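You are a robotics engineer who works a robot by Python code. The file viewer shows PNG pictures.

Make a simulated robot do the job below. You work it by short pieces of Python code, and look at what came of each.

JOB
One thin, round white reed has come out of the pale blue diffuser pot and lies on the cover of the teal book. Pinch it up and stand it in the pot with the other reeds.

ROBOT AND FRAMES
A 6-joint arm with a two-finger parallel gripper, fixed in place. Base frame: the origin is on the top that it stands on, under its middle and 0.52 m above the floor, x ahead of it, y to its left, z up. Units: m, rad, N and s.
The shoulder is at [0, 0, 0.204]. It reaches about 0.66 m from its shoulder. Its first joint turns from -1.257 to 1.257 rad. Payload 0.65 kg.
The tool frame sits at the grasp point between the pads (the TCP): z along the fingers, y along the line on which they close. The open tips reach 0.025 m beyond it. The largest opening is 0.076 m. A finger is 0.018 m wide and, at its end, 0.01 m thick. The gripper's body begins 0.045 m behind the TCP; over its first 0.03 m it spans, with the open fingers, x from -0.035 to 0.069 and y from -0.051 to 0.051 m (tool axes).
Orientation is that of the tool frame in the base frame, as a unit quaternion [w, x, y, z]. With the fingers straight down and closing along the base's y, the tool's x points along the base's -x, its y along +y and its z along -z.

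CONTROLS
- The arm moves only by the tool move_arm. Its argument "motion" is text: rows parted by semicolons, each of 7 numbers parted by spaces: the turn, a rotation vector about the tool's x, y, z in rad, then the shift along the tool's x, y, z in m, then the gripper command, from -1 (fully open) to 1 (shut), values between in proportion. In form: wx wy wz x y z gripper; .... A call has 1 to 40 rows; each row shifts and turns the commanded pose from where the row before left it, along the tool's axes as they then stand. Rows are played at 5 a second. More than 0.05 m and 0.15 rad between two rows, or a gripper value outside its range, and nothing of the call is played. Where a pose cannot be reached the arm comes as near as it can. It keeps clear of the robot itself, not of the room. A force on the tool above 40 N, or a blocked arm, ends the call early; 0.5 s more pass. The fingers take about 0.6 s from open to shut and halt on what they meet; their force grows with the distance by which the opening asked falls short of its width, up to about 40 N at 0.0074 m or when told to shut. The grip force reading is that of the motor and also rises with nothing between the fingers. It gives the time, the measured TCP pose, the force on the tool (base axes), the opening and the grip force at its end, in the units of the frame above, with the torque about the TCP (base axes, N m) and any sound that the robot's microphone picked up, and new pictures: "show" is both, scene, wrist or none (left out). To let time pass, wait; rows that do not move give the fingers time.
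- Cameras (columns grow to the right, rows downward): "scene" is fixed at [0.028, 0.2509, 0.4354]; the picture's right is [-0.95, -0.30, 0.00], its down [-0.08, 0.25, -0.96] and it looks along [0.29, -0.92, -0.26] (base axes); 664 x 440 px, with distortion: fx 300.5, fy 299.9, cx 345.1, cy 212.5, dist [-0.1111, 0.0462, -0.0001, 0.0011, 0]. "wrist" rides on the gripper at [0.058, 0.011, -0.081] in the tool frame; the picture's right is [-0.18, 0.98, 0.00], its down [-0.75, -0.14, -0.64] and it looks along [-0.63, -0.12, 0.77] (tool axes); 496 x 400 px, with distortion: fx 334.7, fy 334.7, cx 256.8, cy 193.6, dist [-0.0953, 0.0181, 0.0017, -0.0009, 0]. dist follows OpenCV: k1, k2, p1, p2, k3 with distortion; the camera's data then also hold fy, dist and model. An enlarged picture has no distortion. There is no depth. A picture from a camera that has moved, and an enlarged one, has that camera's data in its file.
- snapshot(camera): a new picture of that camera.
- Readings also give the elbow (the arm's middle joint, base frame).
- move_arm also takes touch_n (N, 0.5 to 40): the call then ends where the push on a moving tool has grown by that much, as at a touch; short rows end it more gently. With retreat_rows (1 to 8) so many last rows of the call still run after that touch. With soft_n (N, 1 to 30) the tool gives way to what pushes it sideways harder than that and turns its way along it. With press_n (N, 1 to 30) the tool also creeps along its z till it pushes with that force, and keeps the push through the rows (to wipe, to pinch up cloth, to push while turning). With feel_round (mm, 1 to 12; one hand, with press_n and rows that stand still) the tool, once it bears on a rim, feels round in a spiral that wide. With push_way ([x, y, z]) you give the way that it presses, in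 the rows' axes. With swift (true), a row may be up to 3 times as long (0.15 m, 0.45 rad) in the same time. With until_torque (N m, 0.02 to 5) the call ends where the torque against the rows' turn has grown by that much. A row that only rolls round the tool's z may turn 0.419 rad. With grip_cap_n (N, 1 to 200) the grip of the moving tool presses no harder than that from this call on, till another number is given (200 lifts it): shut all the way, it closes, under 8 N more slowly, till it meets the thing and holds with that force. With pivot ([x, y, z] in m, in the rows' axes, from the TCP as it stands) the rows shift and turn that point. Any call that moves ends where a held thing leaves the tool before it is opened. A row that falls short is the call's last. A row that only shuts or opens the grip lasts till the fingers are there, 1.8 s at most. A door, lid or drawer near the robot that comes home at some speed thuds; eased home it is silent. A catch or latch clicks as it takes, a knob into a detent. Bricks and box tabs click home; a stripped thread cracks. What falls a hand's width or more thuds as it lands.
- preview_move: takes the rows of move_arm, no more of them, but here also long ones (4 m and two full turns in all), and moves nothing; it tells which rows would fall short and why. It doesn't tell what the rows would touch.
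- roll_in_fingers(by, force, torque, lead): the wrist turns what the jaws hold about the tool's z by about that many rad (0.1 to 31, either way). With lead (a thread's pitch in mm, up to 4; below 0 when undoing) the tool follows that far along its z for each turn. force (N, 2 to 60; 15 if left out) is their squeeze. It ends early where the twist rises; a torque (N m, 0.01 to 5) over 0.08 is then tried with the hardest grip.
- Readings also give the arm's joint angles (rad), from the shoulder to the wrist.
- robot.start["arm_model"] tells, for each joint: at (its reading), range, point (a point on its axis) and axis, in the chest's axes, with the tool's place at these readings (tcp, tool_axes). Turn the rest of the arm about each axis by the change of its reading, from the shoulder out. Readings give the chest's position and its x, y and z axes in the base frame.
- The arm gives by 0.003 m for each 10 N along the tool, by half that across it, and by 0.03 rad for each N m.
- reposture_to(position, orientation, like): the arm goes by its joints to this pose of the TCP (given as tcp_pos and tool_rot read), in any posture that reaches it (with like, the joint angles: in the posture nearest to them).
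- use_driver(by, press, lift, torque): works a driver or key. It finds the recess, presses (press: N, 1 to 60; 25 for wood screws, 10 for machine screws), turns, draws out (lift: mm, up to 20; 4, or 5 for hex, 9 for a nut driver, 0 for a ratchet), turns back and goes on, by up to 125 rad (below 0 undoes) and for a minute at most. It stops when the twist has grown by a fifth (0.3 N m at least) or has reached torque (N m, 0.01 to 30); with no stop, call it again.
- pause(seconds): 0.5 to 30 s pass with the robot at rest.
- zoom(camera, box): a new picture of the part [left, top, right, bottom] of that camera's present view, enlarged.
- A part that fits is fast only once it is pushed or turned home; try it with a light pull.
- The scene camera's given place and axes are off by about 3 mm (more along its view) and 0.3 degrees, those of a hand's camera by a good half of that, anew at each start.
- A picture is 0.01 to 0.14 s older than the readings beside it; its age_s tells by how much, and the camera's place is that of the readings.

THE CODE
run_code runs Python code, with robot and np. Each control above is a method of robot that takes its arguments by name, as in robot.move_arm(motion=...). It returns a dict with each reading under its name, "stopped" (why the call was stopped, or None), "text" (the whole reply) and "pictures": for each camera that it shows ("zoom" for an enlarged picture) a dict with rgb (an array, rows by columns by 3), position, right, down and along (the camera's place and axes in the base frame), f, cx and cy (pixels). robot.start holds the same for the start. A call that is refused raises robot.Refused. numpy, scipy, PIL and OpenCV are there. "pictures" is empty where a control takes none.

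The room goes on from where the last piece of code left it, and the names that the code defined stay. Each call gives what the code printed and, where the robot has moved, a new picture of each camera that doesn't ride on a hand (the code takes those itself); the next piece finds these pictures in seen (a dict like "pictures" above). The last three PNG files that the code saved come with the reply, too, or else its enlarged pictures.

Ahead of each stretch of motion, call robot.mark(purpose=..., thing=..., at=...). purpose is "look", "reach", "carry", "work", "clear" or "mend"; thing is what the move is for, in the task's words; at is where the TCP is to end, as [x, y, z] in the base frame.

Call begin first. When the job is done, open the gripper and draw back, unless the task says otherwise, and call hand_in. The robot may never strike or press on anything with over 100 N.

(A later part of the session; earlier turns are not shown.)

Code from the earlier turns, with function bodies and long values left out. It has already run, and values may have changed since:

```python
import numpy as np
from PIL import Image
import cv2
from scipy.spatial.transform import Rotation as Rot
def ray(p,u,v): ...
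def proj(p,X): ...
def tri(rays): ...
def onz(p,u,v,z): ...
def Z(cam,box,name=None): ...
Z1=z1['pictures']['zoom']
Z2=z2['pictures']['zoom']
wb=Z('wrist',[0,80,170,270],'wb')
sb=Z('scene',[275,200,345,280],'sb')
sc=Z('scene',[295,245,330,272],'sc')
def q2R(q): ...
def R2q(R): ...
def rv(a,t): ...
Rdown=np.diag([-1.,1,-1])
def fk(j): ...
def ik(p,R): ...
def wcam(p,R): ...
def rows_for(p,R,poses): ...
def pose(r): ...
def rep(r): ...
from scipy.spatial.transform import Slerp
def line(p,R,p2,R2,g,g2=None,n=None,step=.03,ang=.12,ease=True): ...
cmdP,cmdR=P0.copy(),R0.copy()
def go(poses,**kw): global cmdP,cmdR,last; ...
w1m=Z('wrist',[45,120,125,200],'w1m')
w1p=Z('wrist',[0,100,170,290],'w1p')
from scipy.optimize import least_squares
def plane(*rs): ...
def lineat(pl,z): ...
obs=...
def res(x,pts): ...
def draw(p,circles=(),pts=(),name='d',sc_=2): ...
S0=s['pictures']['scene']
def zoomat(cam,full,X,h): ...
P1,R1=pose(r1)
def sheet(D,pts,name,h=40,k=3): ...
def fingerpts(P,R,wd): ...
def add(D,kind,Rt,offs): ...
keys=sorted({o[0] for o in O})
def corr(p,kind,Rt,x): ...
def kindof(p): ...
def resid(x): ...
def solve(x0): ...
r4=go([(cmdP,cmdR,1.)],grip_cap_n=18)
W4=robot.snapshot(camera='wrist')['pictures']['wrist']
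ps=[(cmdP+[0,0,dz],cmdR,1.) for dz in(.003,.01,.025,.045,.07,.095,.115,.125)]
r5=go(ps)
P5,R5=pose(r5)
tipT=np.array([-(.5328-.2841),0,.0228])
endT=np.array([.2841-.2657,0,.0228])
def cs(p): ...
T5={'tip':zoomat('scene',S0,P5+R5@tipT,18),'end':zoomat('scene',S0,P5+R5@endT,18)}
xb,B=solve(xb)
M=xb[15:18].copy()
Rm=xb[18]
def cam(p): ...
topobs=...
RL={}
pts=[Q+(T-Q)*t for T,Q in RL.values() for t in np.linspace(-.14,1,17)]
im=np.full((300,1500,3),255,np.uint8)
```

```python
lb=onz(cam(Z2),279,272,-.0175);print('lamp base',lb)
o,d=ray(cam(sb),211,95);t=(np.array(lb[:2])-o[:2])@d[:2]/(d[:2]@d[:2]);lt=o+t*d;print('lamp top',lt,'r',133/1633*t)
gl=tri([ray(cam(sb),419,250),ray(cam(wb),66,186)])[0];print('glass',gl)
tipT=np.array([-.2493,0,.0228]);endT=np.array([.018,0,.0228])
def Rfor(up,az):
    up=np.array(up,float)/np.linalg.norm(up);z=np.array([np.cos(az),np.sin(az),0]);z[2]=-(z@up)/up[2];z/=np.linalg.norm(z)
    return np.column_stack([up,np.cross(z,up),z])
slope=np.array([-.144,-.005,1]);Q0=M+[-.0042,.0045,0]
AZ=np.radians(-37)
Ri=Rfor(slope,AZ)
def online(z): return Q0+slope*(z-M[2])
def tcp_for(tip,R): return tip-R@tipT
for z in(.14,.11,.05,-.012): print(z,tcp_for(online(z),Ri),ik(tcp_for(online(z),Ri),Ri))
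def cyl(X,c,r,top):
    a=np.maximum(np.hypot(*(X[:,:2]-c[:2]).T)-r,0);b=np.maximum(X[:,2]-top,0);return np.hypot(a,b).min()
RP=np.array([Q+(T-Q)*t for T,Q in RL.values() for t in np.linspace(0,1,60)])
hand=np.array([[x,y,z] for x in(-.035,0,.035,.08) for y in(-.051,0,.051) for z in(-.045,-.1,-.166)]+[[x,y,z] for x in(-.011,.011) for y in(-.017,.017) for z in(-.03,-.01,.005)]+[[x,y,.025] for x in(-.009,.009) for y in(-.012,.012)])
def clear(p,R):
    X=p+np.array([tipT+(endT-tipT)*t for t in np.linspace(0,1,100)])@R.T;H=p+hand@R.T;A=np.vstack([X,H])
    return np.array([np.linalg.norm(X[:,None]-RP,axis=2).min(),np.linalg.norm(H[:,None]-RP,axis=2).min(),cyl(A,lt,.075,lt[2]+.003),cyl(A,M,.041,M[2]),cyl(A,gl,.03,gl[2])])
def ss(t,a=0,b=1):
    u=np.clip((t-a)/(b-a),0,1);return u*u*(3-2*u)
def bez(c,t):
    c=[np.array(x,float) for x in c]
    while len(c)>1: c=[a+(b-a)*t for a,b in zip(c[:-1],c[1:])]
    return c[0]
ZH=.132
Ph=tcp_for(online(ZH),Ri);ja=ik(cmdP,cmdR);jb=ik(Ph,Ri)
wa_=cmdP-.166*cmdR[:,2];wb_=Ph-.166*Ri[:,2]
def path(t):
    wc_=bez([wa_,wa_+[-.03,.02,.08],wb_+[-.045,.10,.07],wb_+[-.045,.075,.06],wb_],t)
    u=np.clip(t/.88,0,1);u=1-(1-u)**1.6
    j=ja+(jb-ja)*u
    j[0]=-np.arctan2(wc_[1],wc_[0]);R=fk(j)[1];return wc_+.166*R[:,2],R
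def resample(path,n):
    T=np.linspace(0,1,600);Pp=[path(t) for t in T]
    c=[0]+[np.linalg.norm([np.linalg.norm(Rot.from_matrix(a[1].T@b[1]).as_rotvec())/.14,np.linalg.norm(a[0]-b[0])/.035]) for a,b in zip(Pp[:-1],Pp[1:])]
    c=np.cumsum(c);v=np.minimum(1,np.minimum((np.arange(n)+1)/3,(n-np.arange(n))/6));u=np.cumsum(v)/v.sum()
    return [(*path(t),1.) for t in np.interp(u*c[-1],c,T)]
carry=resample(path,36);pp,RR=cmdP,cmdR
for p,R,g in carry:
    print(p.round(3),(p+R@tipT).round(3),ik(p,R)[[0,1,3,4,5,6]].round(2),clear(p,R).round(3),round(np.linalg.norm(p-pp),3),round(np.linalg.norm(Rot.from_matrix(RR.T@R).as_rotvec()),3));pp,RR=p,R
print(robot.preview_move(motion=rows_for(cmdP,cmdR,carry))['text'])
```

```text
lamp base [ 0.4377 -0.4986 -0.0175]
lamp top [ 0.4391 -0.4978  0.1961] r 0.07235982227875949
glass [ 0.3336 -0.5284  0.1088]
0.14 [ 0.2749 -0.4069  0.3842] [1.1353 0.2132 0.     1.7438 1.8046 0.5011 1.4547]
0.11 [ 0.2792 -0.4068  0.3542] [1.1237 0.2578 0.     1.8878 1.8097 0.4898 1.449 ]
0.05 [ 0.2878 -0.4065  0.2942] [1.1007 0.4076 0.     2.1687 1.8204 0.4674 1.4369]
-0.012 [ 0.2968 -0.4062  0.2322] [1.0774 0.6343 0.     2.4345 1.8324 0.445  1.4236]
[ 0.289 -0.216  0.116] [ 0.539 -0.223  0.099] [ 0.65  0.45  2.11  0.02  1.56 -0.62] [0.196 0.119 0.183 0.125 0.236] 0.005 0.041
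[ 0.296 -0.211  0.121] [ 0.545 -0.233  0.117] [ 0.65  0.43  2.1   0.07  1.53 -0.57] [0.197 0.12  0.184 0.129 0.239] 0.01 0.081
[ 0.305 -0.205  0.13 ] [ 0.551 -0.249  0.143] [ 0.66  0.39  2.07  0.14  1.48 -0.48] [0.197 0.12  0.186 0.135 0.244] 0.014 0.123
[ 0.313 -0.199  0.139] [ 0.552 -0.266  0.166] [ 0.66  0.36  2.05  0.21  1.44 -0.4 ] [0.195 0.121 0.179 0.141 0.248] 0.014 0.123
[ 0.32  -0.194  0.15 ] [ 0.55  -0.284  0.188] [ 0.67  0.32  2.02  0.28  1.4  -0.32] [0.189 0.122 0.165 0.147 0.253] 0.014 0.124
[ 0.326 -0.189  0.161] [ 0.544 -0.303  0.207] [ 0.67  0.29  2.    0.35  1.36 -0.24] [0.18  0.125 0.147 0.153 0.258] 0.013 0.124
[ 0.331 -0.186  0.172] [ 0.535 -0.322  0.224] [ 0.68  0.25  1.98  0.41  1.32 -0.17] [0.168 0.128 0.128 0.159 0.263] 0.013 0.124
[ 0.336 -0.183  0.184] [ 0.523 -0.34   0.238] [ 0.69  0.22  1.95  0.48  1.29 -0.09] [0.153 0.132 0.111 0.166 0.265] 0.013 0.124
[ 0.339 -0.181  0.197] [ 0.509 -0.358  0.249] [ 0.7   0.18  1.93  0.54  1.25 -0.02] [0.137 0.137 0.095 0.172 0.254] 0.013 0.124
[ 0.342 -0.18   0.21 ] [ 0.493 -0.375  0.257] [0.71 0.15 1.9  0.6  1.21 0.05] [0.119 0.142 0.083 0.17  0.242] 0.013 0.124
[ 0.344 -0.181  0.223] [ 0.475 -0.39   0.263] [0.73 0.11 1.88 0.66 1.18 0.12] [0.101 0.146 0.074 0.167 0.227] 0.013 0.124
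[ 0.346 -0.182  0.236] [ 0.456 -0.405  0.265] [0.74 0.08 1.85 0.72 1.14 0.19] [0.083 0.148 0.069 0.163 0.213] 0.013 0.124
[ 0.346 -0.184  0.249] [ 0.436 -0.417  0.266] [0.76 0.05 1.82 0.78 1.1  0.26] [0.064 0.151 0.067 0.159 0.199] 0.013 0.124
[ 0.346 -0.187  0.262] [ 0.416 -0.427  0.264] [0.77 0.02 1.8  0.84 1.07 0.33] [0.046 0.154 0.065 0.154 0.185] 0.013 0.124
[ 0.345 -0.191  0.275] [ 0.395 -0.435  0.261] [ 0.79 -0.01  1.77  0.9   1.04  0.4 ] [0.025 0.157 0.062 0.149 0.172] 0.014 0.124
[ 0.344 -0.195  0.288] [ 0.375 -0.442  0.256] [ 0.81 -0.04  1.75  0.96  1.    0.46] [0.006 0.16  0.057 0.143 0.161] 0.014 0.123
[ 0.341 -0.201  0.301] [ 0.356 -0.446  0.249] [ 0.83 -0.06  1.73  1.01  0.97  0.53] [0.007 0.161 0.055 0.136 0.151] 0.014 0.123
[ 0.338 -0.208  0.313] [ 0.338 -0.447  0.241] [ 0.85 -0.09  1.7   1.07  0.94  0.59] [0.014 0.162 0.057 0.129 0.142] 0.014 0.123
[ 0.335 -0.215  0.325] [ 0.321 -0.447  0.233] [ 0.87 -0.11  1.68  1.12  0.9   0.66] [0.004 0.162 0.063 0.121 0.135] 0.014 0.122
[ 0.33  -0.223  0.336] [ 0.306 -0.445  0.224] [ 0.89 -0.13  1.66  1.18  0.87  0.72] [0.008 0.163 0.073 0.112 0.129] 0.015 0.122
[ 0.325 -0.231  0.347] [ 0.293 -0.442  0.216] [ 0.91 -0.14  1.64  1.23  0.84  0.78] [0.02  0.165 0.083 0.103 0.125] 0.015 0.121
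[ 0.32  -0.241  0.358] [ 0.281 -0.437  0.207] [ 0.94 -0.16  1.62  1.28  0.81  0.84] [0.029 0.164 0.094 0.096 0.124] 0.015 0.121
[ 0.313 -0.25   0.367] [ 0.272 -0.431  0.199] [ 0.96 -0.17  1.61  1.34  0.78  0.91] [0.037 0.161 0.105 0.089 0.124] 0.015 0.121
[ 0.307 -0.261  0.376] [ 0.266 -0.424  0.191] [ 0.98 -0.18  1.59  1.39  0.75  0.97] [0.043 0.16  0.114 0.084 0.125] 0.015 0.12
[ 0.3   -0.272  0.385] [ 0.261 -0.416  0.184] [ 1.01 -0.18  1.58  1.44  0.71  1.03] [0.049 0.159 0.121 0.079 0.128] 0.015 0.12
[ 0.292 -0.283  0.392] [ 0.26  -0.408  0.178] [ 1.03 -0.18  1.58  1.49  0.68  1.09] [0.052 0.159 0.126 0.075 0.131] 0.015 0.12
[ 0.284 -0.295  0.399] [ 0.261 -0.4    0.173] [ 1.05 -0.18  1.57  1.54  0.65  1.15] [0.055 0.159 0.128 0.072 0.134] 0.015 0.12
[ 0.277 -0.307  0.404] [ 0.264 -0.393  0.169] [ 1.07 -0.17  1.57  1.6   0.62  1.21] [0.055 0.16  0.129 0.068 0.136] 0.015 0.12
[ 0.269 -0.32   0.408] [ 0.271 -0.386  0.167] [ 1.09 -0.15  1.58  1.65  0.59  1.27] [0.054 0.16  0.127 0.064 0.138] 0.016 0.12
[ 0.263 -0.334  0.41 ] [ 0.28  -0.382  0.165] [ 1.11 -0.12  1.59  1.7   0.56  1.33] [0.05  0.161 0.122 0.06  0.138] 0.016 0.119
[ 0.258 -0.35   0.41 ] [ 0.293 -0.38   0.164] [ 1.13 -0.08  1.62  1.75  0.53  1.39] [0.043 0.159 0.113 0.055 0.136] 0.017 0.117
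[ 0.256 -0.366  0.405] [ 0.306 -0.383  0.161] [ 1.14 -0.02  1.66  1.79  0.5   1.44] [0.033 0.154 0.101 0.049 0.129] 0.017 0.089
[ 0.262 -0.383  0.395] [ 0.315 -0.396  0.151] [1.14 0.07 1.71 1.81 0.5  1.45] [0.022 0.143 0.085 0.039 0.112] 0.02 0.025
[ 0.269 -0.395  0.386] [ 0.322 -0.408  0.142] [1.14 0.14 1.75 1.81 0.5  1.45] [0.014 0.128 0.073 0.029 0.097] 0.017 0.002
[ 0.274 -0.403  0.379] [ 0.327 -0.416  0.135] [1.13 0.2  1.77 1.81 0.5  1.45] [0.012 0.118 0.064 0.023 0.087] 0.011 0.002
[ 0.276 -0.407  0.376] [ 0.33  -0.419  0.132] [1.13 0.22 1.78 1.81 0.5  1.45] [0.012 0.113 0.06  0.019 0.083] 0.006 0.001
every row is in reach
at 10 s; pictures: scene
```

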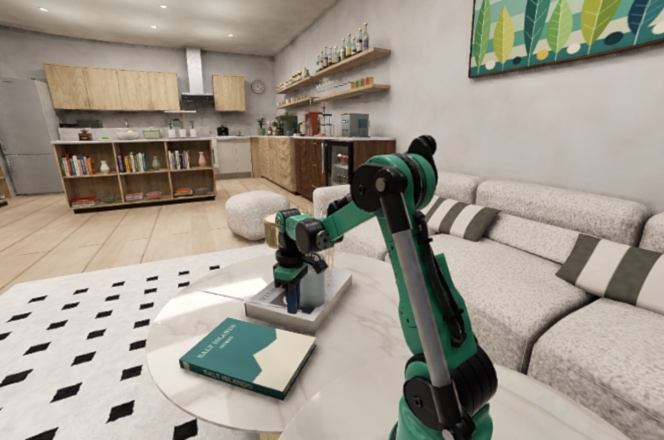

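```python
from scipy.optimize import minimize
from scipy.special import comb
def Rx(a):c,s_=np.cos(a),np.sin(a);o=np.ones_like(a);z=0*a;return np.array([[o,z,z],[z,c,-s_],[z,s_,c]]).transpose(2,0,1)
def Ry(a):c,s_=np.cos(a),np.sin(a);o=np.ones_like(a);z=0*a;return np.array([[c,z,s_],[z,o,z],[-s_,z,c]]).transpose(2,0,1)
def Rz(a):c,s_=np.cos(a),np.sin(a);o=np.ones_like(a);z=0*a;return np.array([[c,-s_,z],[s_,c,z],[z,z,o]]).transpose(2,0,1)
qa=np.r_[wa_,ja[4:]];qb=np.r_[wb_,jb[4:]];NB=6
def curve(C,T):
    Bm=np.array([comb(NB,i)*T**i*(1-T)**(NB-i) for i in range(NB+1)]).T;q=Bm@np.vstack([qa,C.reshape(-1,6),qb])
    R=Rz(np.arctan2(q[:,1],q[:,0]))@Rx(q[:,3])@Ry(q[:,4]-np.pi/2)@Rz(-q[:,5])@Rdown
    return q,q[:,:3]+.166*R[:,:,2],R
TT=np.linspace(0,1,50);RPs=RP[::4];RPs=np.vstack([RPs]+[T for T,Q in RL.values()]);tipH=online(ZH)
def cost(C):
    q,p,R=curve(C,TT);tip=p+R@tipT;up=R[:,:,0]
    dR=(R[1:]-R[:-1]).reshape(-1,9)/np.sqrt(2)
    r=[dR.ravel()*1.0,np.diff(p,axis=0).ravel()*4,np.diff(tip,axis=0).ravel()*3]
    v=RPs[None]-tip[:,None];t=np.clip(np.einsum('ijk,ik->ij',v,up),0,.267);d=np.linalg.norm(v-t[...,None]*up[:,None],axis=2).min(1)
    dist=np.linalg.norm(tip-tipH,axis=1)
    r.append(np.maximum(0,np.minimum(.075,np.maximum(.011,.002+.6*dist))-d)*100)
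    hz=np.hypot(np.maximum(np.hypot(*(tip-M)[:,:2].T)-.041,0),np.maximum(tip[:,2]-M[2],0))
    r.append(np.maximum(0,np.minimum(.06,.018+.45*dist)-hz)*100)
    j1=-np.arctan2(q[:,1],q[:,0]);r.append(np.maximum(0,j1-1.16)*20);r.append(np.maximum(0,.42-q[:,4])*5)
    r.append(np.maximum(0,.085-tip[:,2])*50);r.append(np.maximum(0,.25-np.hypot(q[:,0],q[:,1]))*50)
    return np.concatenate(r)
C0=np.array([qa+(qb-qa)*i/NB for i in range(1,NB)]);C0[:,1]+=.08
sol=least_squares(cost,C0.ravel(),max_nfev=80);print(sol.cost)
def path(t):
    q,p,R=curve(sol.x,np.array([t]));return p[0],R[0]
carry=resample(path,36);pp,RR=cmdP,cmdR
for p,R,g in carry:
    print(p.round(3),(p+R@tipT).round(3),ik(p,R)[[0,1,3,4,5,6]].round(2),clear(p,R).round(3),round(np.linalg.norm(p-pp),3),round(np.linalg.norm(Rot.from_matrix(RR.T@R).as_rotvec()),3));pp,RR=p,R
print(robot.preview_move(motion=rows_for(cmdP,cmdR,carry))['text'])
```

```text
0.2045384587106707
[ 0.286 -0.215  0.113] [ 0.536 -0.223  0.094] [ 0.65  0.45  2.13  0.02  1.57 -0.62] [0.198 0.118 0.185 0.124 0.236] 0.003 0.042
[ 0.287 -0.209  0.114] [ 0.536 -0.232  0.104] [ 0.66  0.43  2.14  0.07  1.56 -0.56] [0.2   0.118 0.189 0.128 0.239] 0.006 0.084
[ 0.286 -0.199  0.118] [ 0.532 -0.248  0.119] [ 0.68  0.38  2.14  0.15  1.54 -0.48] [0.2   0.122 0.189 0.134 0.245] 0.01 0.125
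[ 0.286 -0.191  0.125] [ 0.525 -0.264  0.135] [ 0.69  0.33  2.14  0.22  1.52 -0.4 ] [0.196 0.128 0.174 0.141 0.251] 0.011 0.124
[ 0.287 -0.183  0.133] [ 0.517 -0.279  0.15 ] [ 0.71  0.28  2.13  0.29  1.5  -0.32] [0.187 0.136 0.157 0.15  0.259] 0.011 0.123
[ 0.288 -0.175  0.142] [ 0.507 -0.294  0.163] [ 0.72  0.23  2.11  0.36  1.47 -0.24] [0.176 0.146 0.14  0.158 0.264] 0.012 0.122
[ 0.291 -0.168  0.151] [ 0.497 -0.308  0.174] [ 0.73  0.18  2.1   0.43  1.45 -0.16] [0.164 0.153 0.123 0.155 0.252] 0.012 0.122
[ 0.294 -0.161  0.161] [ 0.486 -0.321  0.182] [ 0.74  0.14  2.08  0.5   1.43 -0.08] [0.15  0.16  0.108 0.149 0.239] 0.013 0.121
[ 0.299 -0.155  0.172] [ 0.475 -0.332  0.188] [ 0.74  0.1   2.06  0.57  1.4  -0.  ] [0.137 0.168 0.095 0.143 0.227] 0.013 0.121
[ 0.304 -0.15   0.183] [ 0.465 -0.341  0.191] [0.75 0.07 2.04 0.64 1.38 0.08] [0.124 0.175 0.084 0.135 0.215] 0.013 0.12
[ 0.309 -0.145  0.194] [ 0.454 -0.349  0.192] [0.75 0.04 2.02 0.71 1.36 0.16] [0.112 0.182 0.075 0.126 0.204] 0.013 0.12
[ 0.314 -0.141  0.205] [ 0.444 -0.355  0.19 ] [0.76 0.02 2.01 0.78 1.33 0.24] [0.1   0.188 0.068 0.116 0.193] 0.013 0.12
[ 0.319 -0.139  0.217] [ 0.433 -0.359  0.187] [0.76 0.   1.99 0.85 1.3  0.31] [0.089 0.192 0.064 0.106 0.184] 0.013 0.12
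[ 0.324 -0.138  0.23 ] [ 0.423 -0.363  0.182] [ 0.77 -0.02  1.97  0.91  1.28  0.39] [0.08  0.194 0.061 0.095 0.175] 0.013 0.12
[ 0.328 -0.138  0.242] [ 0.412 -0.365  0.177] [ 0.78 -0.04  1.95  0.98  1.25  0.46] [0.071 0.195 0.061 0.085 0.166] 0.013 0.12
[ 0.331 -0.141  0.255] [ 0.402 -0.366  0.172] [ 0.79 -0.05  1.93  1.04  1.22  0.53] [0.063 0.195 0.062 0.075 0.159] 0.014 0.12
[ 0.333 -0.145  0.268] [ 0.391 -0.367  0.167] [ 0.8  -0.07  1.91  1.1   1.19  0.6 ] [0.055 0.191 0.065 0.066 0.153] 0.014 0.119
[ 0.334 -0.152  0.282] [ 0.379 -0.367  0.162] [ 0.82 -0.09  1.88  1.16  1.16  0.67] [0.049 0.185 0.068 0.058 0.148] 0.015 0.117
[ 0.334 -0.161  0.295] [ 0.368 -0.368  0.159] [ 0.84 -0.1   1.86  1.21  1.13  0.73] [0.044 0.178 0.073 0.052 0.143] 0.016 0.115
[ 0.333 -0.171  0.308] [ 0.357 -0.368  0.156] [ 0.86 -0.11  1.83  1.26  1.1   0.8 ] [0.041 0.172 0.078 0.047 0.14 ] 0.017 0.113
[ 0.33  -0.183  0.32 ] [ 0.346 -0.37   0.154] [ 0.89 -0.12  1.8   1.31  1.07  0.85] [0.037 0.166 0.083 0.044 0.137] 0.018 0.111
[ 0.327 -0.197  0.332] [ 0.336 -0.371  0.153] [ 0.92 -0.13  1.78  1.36  1.04  0.91] [0.034 0.161 0.088 0.042 0.135] 0.018 0.109
[ 0.323 -0.212  0.343] [ 0.326 -0.373  0.152] [ 0.94 -0.13  1.75  1.4   1.    0.96] [0.033 0.157 0.093 0.041 0.133] 0.019 0.107
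[ 0.319 -0.228  0.354] [ 0.318 -0.376  0.152] [ 0.97 -0.12  1.73  1.44  0.96  1.01] [0.034 0.155 0.097 0.041 0.131] 0.02 0.105
[ 0.313 -0.244  0.363] [ 0.31  -0.379  0.152] [ 1.   -0.12  1.71  1.48  0.92  1.06] [0.036 0.153 0.1   0.041 0.129] 0.02 0.104
[ 0.308 -0.262  0.372] [ 0.304 -0.383  0.153] [ 1.03 -0.1   1.69  1.52  0.88  1.1 ] [0.038 0.153 0.102 0.042 0.126] 0.02 0.103
[ 0.302 -0.281  0.379] [ 0.3   -0.387  0.152] [ 1.05 -0.08  1.69  1.55  0.84  1.15] [0.039 0.149 0.103 0.041 0.123] 0.021 0.102
[ 0.297 -0.3    0.384] [ 0.298 -0.392  0.152] [ 1.07 -0.05  1.68  1.59  0.79  1.2 ] [0.035 0.144 0.102 0.04  0.119] 0.02 0.103
[ 0.292 -0.319  0.388] [ 0.298 -0.396  0.15 ] [ 1.09 -0.01  1.69  1.63  0.74  1.24] [0.029 0.139 0.099 0.038 0.114] 0.02 0.103
[ 0.288 -0.339  0.389] [ 0.302 -0.401  0.147] [1.1  0.03 1.7  1.67 0.69 1.29] [0.024 0.135 0.093 0.034 0.108] 0.02 0.104
[ 0.285 -0.359  0.388] [ 0.308 -0.406  0.143] [1.11 0.08 1.72 1.71 0.63 1.34] [0.022 0.13  0.085 0.03  0.101] 0.02 0.104
[ 0.283 -0.375  0.385] [ 0.315 -0.41   0.139] [1.12 0.13 1.74 1.74 0.59 1.38] [0.022 0.126 0.077 0.027 0.095] 0.017 0.087
[ 0.28  -0.388  0.382] [ 0.321 -0.414  0.136] [1.12 0.17 1.76 1.77 0.55 1.41] [0.017 0.122 0.07  0.023 0.09 ] 0.013 0.069
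[ 0.278 -0.397  0.379] [ 0.325 -0.416  0.134] [1.13 0.19 1.77 1.79 0.52 1.43] [0.013 0.117 0.065 0.021 0.086] 0.01 0.052
[ 0.277 -0.404  0.377] [ 0.328 -0.418  0.133] [1.13 0.21 1.78 1.8  0.51 1.45] [0.012 0.114 0.061 0.02  0.084] 0.007 0.034
[ 0.276 -0.407  0.376] [ 0.33  -0.419  0.132] [1.13 0.22 1.78 1.81 0.5  1.45] [0.012 0.113 0.06  0.019 0.083] 0.003 0.017
every row is in reach
at 10 s; pictures: scene
```

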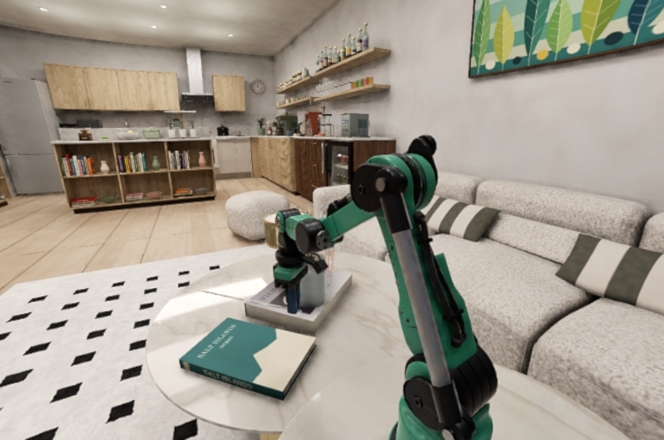

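```python
print(robot.preview_move(motion='0 0 3.0 -0.4 0 0 1')['text'])
print(robot.preview_move(motion='0 0 3.0 0.12 0 0 1')['text'])
print(robot.preview_move(motion='0 0 1.57 0 0.4 0 1')['text'])
print(robot.preview_move(motion='0 0 1.57 0 -0.4 0 1')['text'])
print(cmdP,P5)
```

```text
would fall short: row 1 (row 1: the arm is stretched; short by 0.242 m and 1.815 rad; no clear posture reaches the last pose from here)
every row is in reach
every row is in reach
would fall short: row 1 (row 1: the arm is stretched; short by 0.218 m and 0.855 rad; no clear posture reaches the last pose from here)
[ 0.2857 -0.2182  0.1132] [ 0.2849 -0.2187  0.1141]
at 10 s; pictures: scene
```

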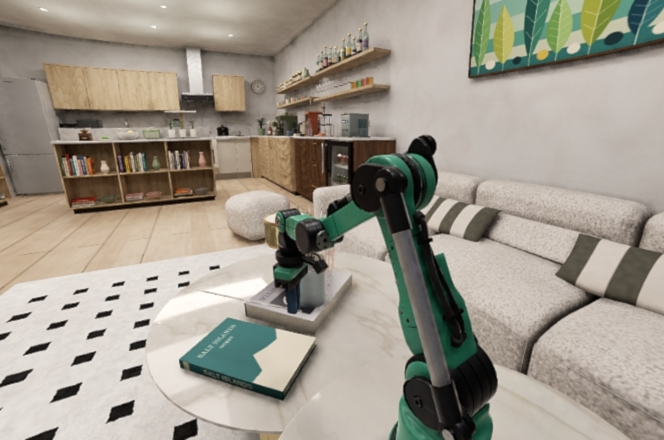

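```python
carry=resample(lambda t:path(t*.975),35)
print(carry[-1][0]+carry[-1][1]@tipT,clear(*carry[-1][:2]))
robot.mark(purpose='carry',thing='white reed to the diffuser pot',at=[round(float(v),4) for v in tcp_for(online(-.011),Ri)])
r6=go(carry)
P6,R6=pose(r6);print('cmd',cmdP,R2q(cmdR));print('tip',P6+R6@tipT,'fk',(lambda p,R:p+R@tipT)(*fk(r6['joint angles'])))
def look(tag,P,R):
    a=Z('scene',[295,240,335,272]);b=zoomat('scene',S0,P+R@endT,18)
    pts=[P+R@(tipT+(endT-tipT)*t) for t in np.linspace(0,1,28)]
    draw(cs(a),[np.r_[M,Rm]],pts,tag+'a');draw(cs(b),[],pts,tag+'b',sc_=1);return a,b
s6a,s6b=look('s6',P6,R6)
w6=Z('wrist',[190,60,320,170])
W6=robot.snapshot(camera='wrist')['pictures']['wrist'];Image.fromarray(np.hstack([W6['rgb'][:394],w6['rgb'][:394]])).save('W6.png')
```

```text
[ 0.3226 -0.4147  0.1352] [0.0153 0.1198 0.0681 0.0226 0.0883]
{'stopped': None, 't': 17.5, 'tcp_pos': [0.2779, -0.3918, 0.3797], 'tool_rot': [0.21, 0.637, -0.203, 0.713], 'contact_force': [0.7, 0.1, -0.4], 'torque': [-0.01, -0.02, -0.01], 'width': 0.0034, 'gripper_force': 16.1, 'joint angles': [1.129, 0.18, 0.0, 1.761, 1.773, 0.546, 1.419], 'elbow': [0.0146, -0.0324, 0.4005], "joints allow a turn about the tool's z of": [1.571, -4.363]}
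cmd [ 0.2798 -0.3916  0.3807] [np.float64(0.2104795772725731), np.float64(0.6382949344559471), np.float64(-0.20223734078323438), np.float64(0.7123046975781946)]
tip [ 0.3215 -0.4147  0.1343] fk [ 0.3224 -0.4151  0.1355]
at 17 s; pictures: scene, s6a.png, s6b.png, W6.png
```

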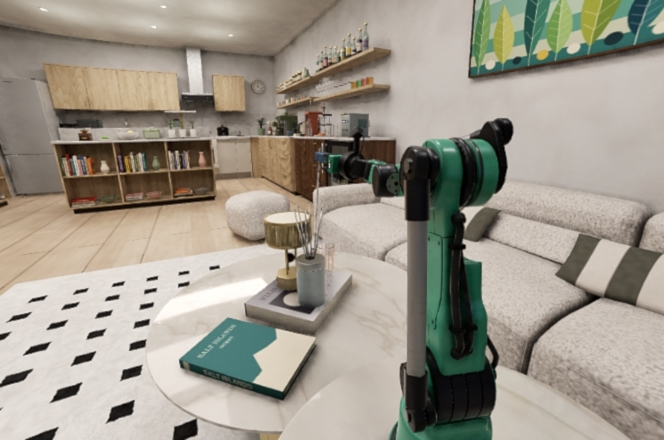

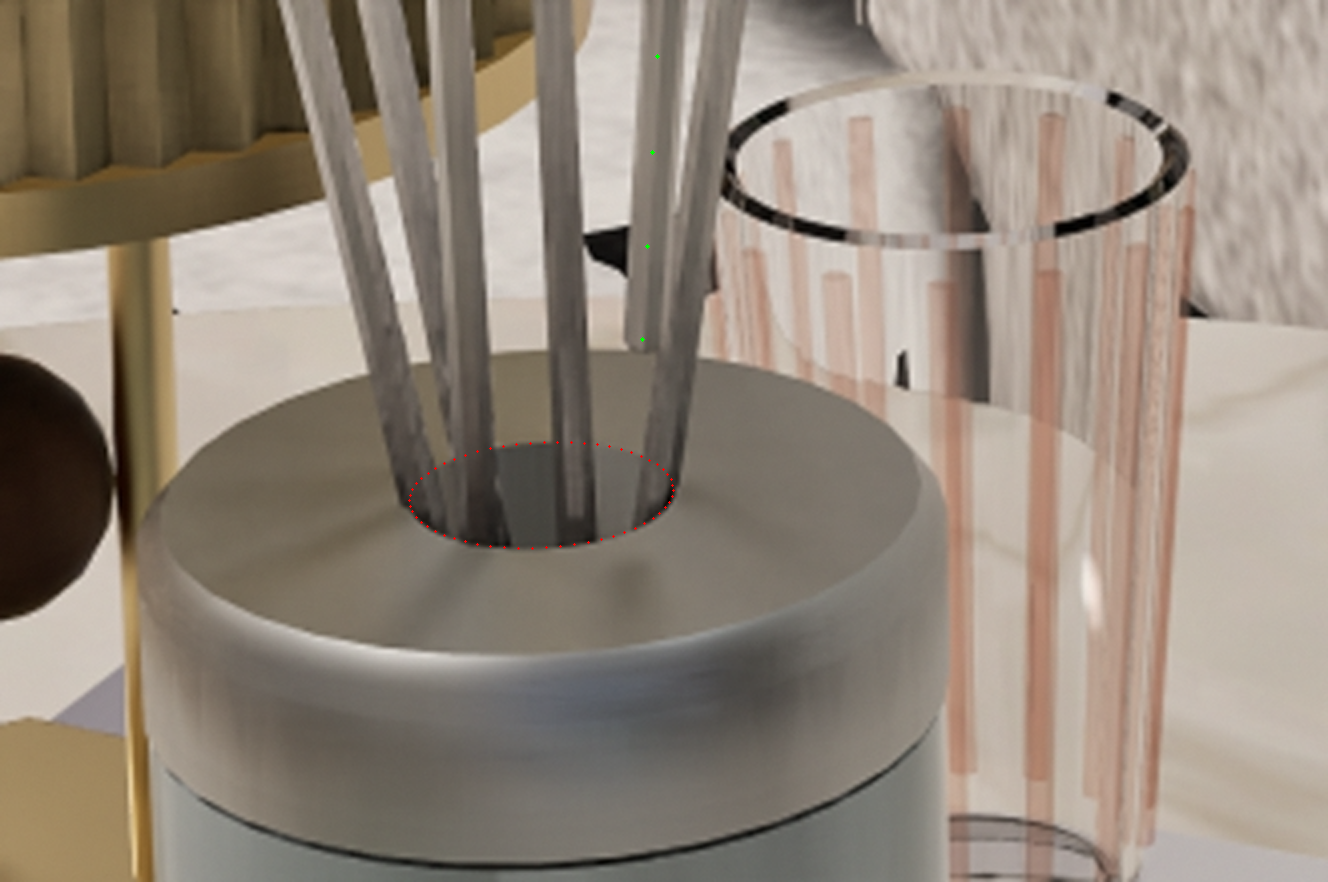

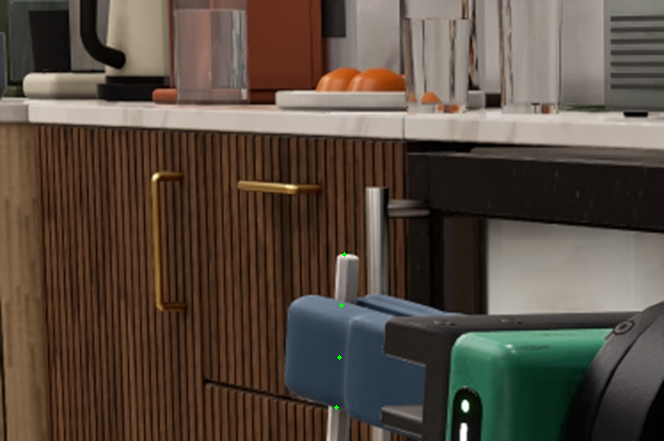

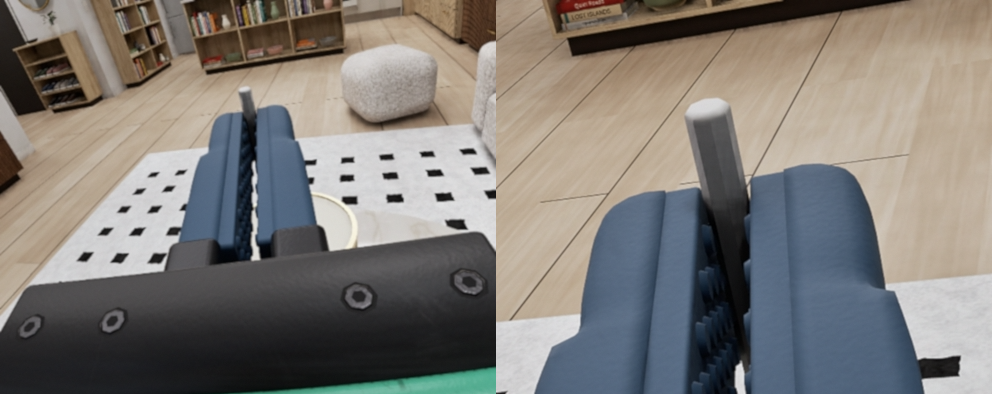

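```python
t0=cmdP+cmdR@tipT;sl=Slerp([0,1],Rot.from_matrix([cmdR,Ri]));ps=[]
for t in np.linspace(0,1,6)[1:]:
    R=sl(min(1,t*1.15)).as_matrix();ps.append((tcp_for(bez([t0,online(.132),online(.120)],t),R),R,1.))
for z in(.1155,.111,.1065,.102,.098): ps.append((tcp_for(online(z),Ri),Ri,1.))
r7=go(ps,touch_n=2.5)
P7,R7=pose(r7);print('tip',P7+R7@tipT,'want',online(.098))
s7a,s7b=look('s7',P7,R7)
```

```text
{'stopped': None, 't': 19.8, 'tcp_pos': [0.2796, -0.409, 0.3428], 'tool_rot': [0.204, 0.623, -0.238, 0.717], 'contact_force': [-0.7, 0.8, 0.4], 'torque': [-0.03, 0.02, 0.02], 'width': 0.0034, 'gripper_force': 16.3, 'joint angles': [1.126, 0.286, 0.0, 1.939, 1.806, 0.494, 1.45], 'elbow': [0.0263, -0.0498, 0.397], "joints allow a turn about the tool's z of": [1.571, -4.363]}
tip [ 0.3329 -0.4216  0.0985] want [ 0.3346 -0.4191  0.098 ]
at 20 s; pictures: scene, s7a.png, s7b.png
```

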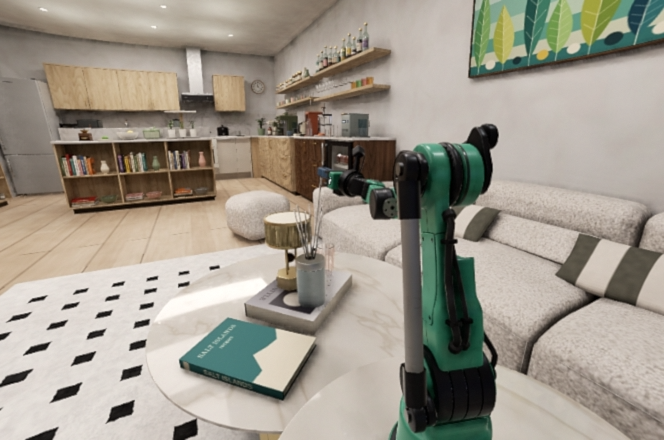

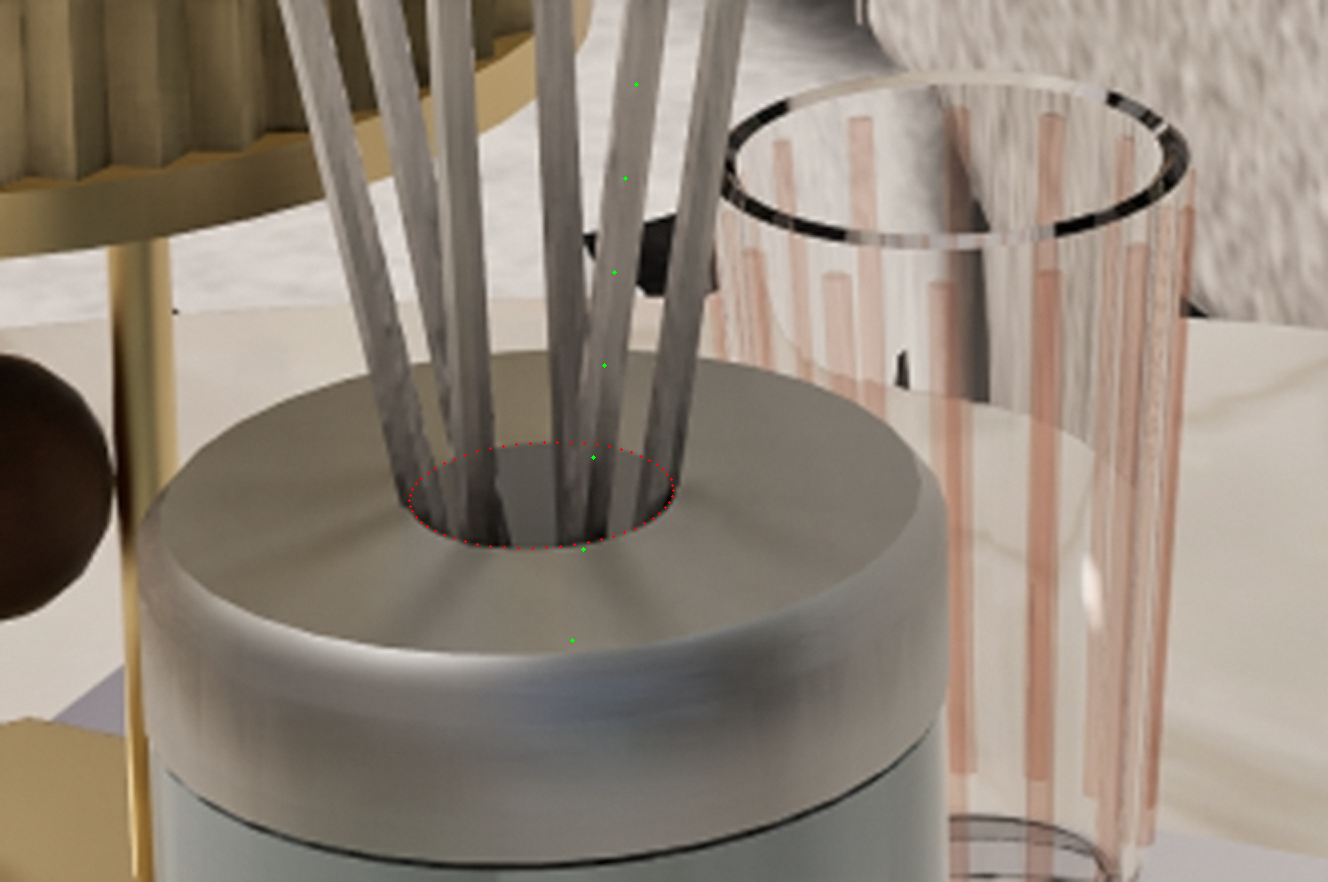

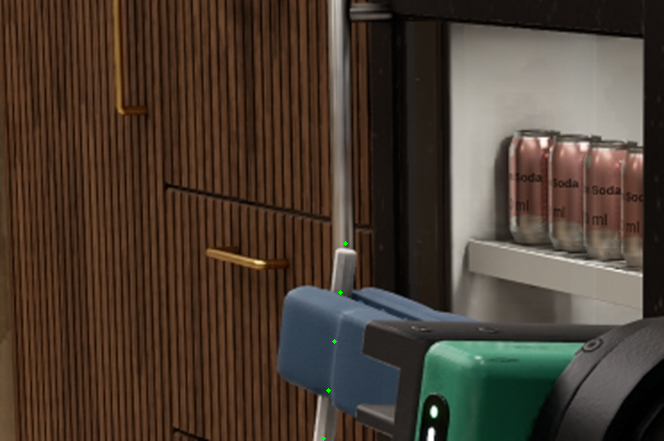

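```python
zs=list(np.arange(.0935,.0,-.0047))+[-.0025,-.0045,-.006]+list(np.arange(-.007,-.0145,-.0008))
ps=[(tcp_for(online(z)+np.array([.0012,.002,0])*min(1,(i+1)/3),Ri),Ri,1.) for i,z in enumerate(zs)]
print(len(ps),clear(*ps[-1][:2]))
r8=go(ps,touch_n=2.0)
P8,R8=pose(r8);tp=P8+R8@tipT;print('tip',tp,'want',online(tp[2]))
s8a,s8b=look('s8',P8,R8)
w8=Z('wrist',[190,60,320,170])
W8=robot.snapshot(camera='wrist')['pictures']['wrist'];Image.fromarray(np.hstack([W8['rgb'][:394],w8['rgb'][:394]])).save('W8.png')
```

```text
33 [0.0061 0.0167 0.0441 0.     0.0812]
{'stopped': "stopped in row 27: the force on the tool changed by as much as was asked; the commanded pose now lies on the row's line, as far along as the tool got", 't': 25.7, 'tcp_pos': [0.296, -0.4051, 0.2358], 'tool_rot': [0.204, 0.622, -0.239, 0.717], 'contact_force': [0.4, -0.7, 1.1], 'torque': [0.0, 0.01, 0.0], 'width': 0.0034, 'gripper_force': 16.7, 'joint angles': [1.079, 0.613, 0.0, 2.419, 1.827, 0.45, 1.426], 'elbow': [0.0522, -0.101, 0.3711], "joints allow a turn about the tool's z of": [1.571, -4.363], 'stopped in row 27': "the force on the tool changed by as much as was asked; the commanded pose now lies on the row's line, as far along as the tool got"}
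tip [ 0.3497 -0.4175 -0.0084] want [ 0.3499 -0.4186 -0.0084]
at 26 s; pictures: scene, s8a.png, s8b.png, W8.png
```

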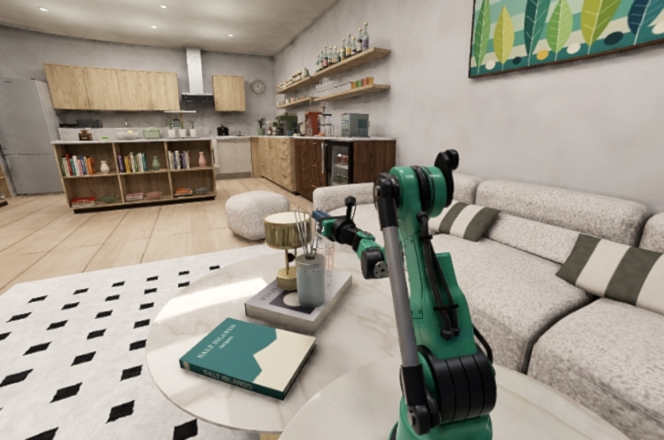

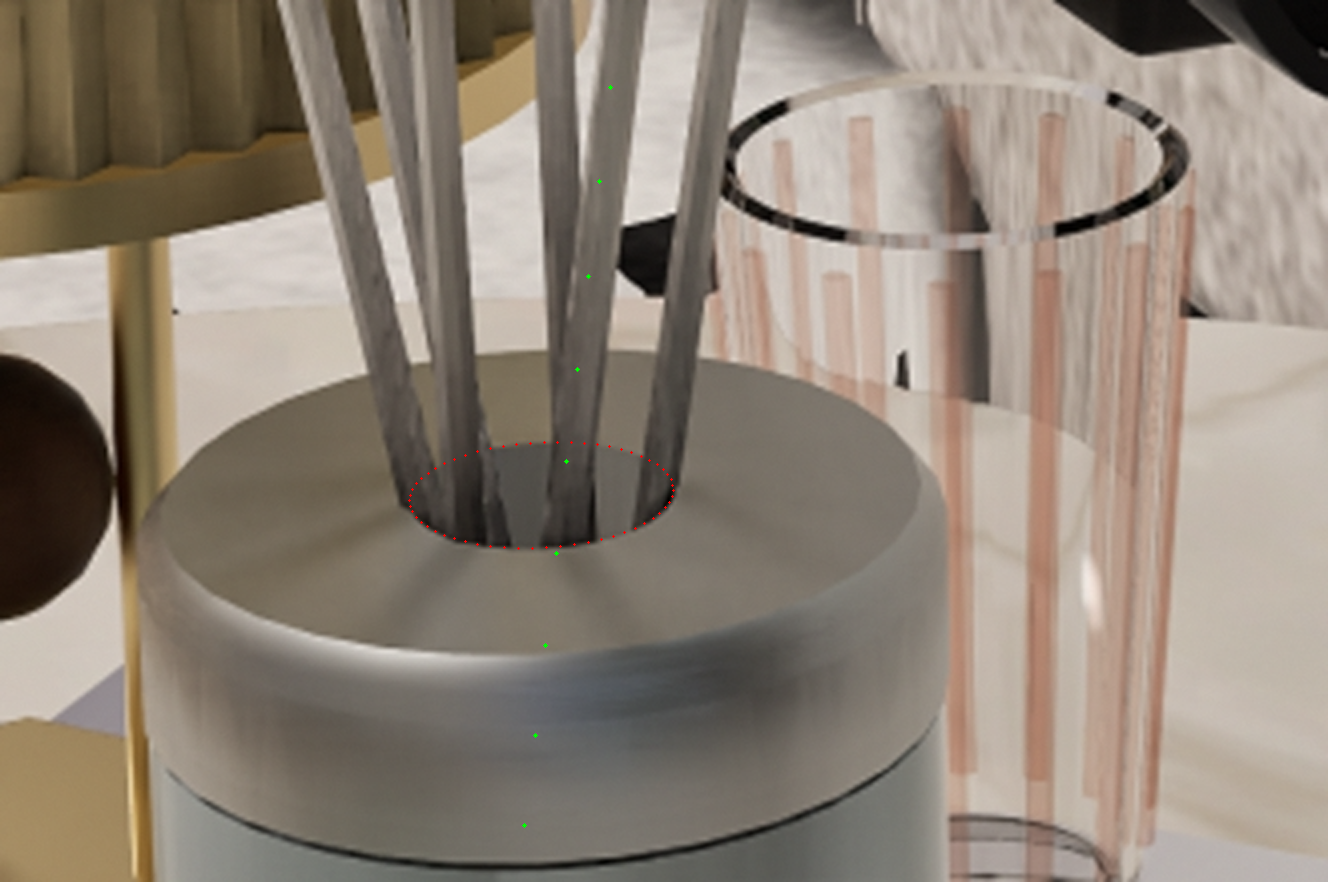

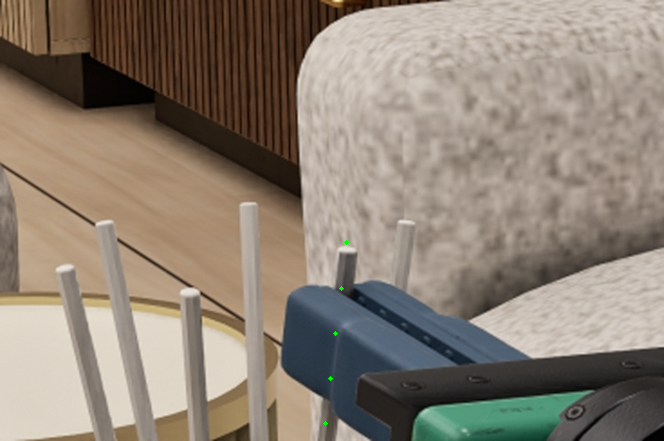

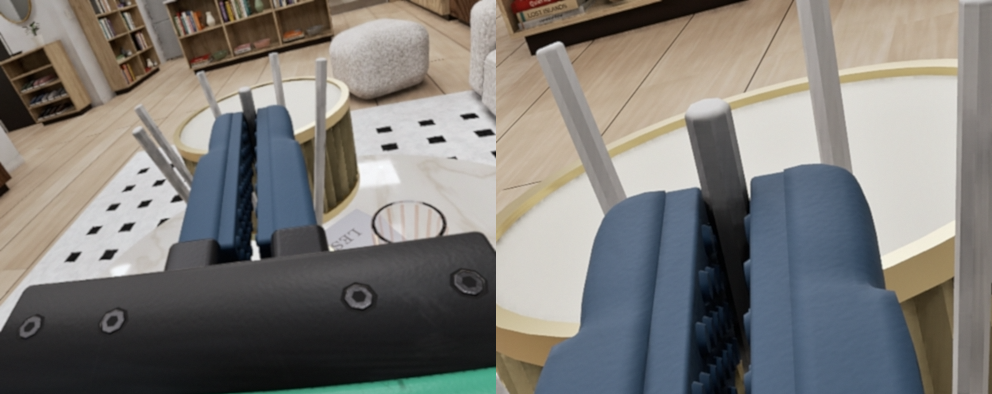

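```python
back=-Ri[:,2].copy();back[2]=0;back/=np.linalg.norm(back)
p0=cmdP.copy();Rr=cmdR.copy()
ps=[(p0,Rr,.55)]
for d,up,g in[(.004,0,.55),(.012,.001,.55),(.024,.004,.55),(.04,.011,.55),(.056,.022,0),(.069,.034,-.6),(.077,.044,-1),(.08,.048,-1)]:
    ps.append((p0+back*d+np.array([up*.2,up*.25,up]),Rr,g))
print(ik(*ps[-1][:2]),robot.preview_move(motion=rows_for(cmdP,cmdR,ps))['text'])
robot.mark(purpose='clear',thing='white reed in the diffuser pot',at=[round(float(v),4) for v in ps[-1][0]])
r9=go(ps)
e1=Z('scene',[240,195,380,335],'e1');e2=Z('scene',[275,200,345,280],'e2')
Image.fromarray(robot.snapshot(camera='wrist')['pictures']['wrist']['rgb']).save('e3.png')
```

```text
[1.1509 0.1227 0.     2.3319 1.7984 0.518  1.4619] every row is in reach
{'stopped': None, 't': 28.2, 'tcp_pos': [0.2419, -0.3436, 0.2838], 'tool_rot': [0.203, 0.623, -0.24, 0.717], 'contact_force': [-0.6, 0.2, 0.1], 'torque': [0.01, 0.02, -0.01], 'width': 0.076, 'gripper_force': 0.1, 'joint angles': [1.147, 0.115, 0.0, 2.325, 1.796, 0.513, 1.466], 'elbow': [0.0101, -0.0201, 0.405], "joints allow a turn about the tool's z of": [1.396, -4.363]}
at 28 s; pictures: scene, e1.png, e2.png, e3.png
```

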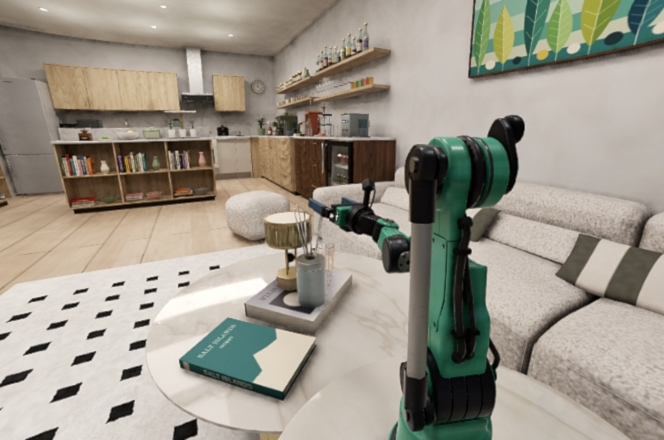

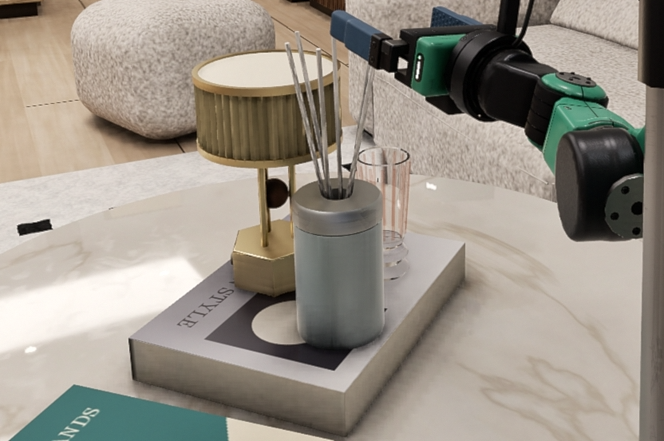

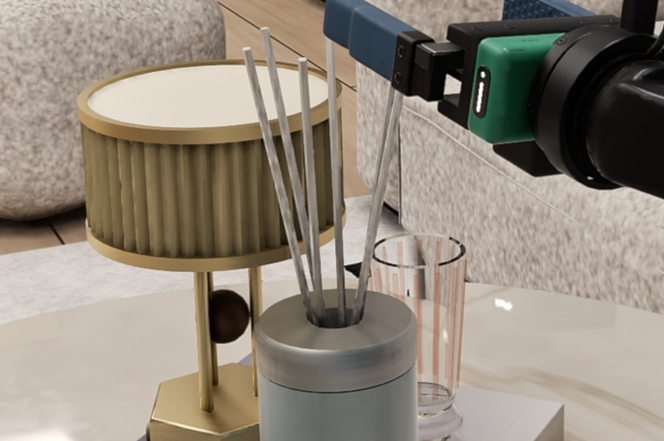

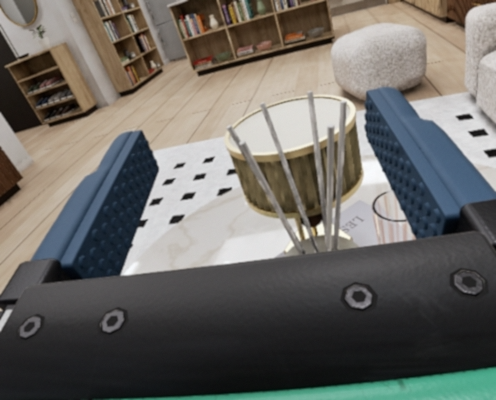

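```python
a=Z('wrist',[200,80,390,265],'f1');b=Z('scene',[295,240,335,272],'f2');c=Z('scene',[170,300,330,410],'f3')
```

```text
at 28 s; pictures: f1.png, f2.png, f3.png
```

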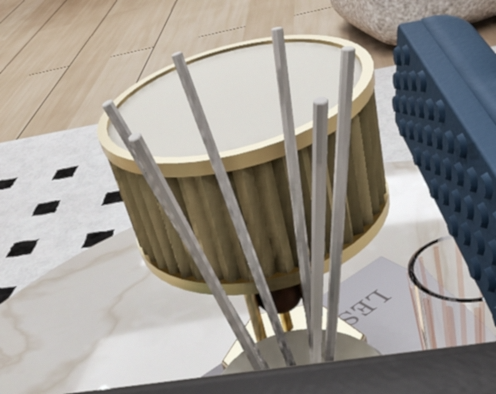

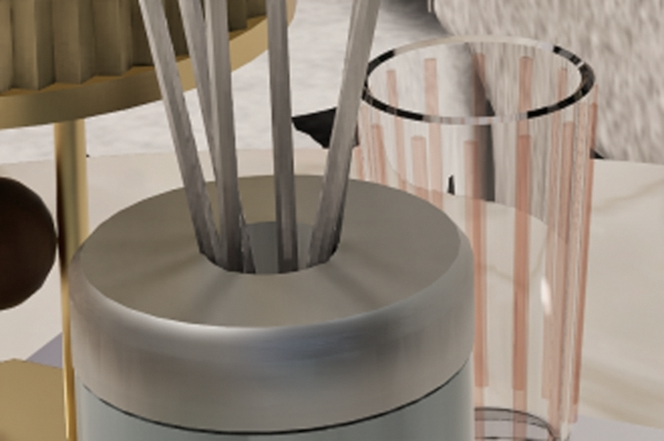

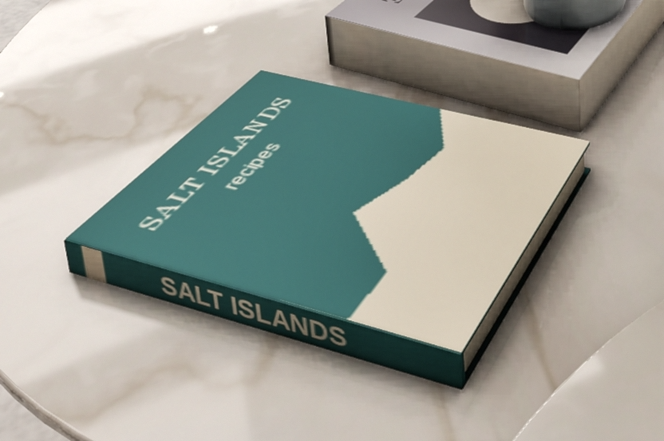

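Request:
hand_in()

```text
Handed in.
```

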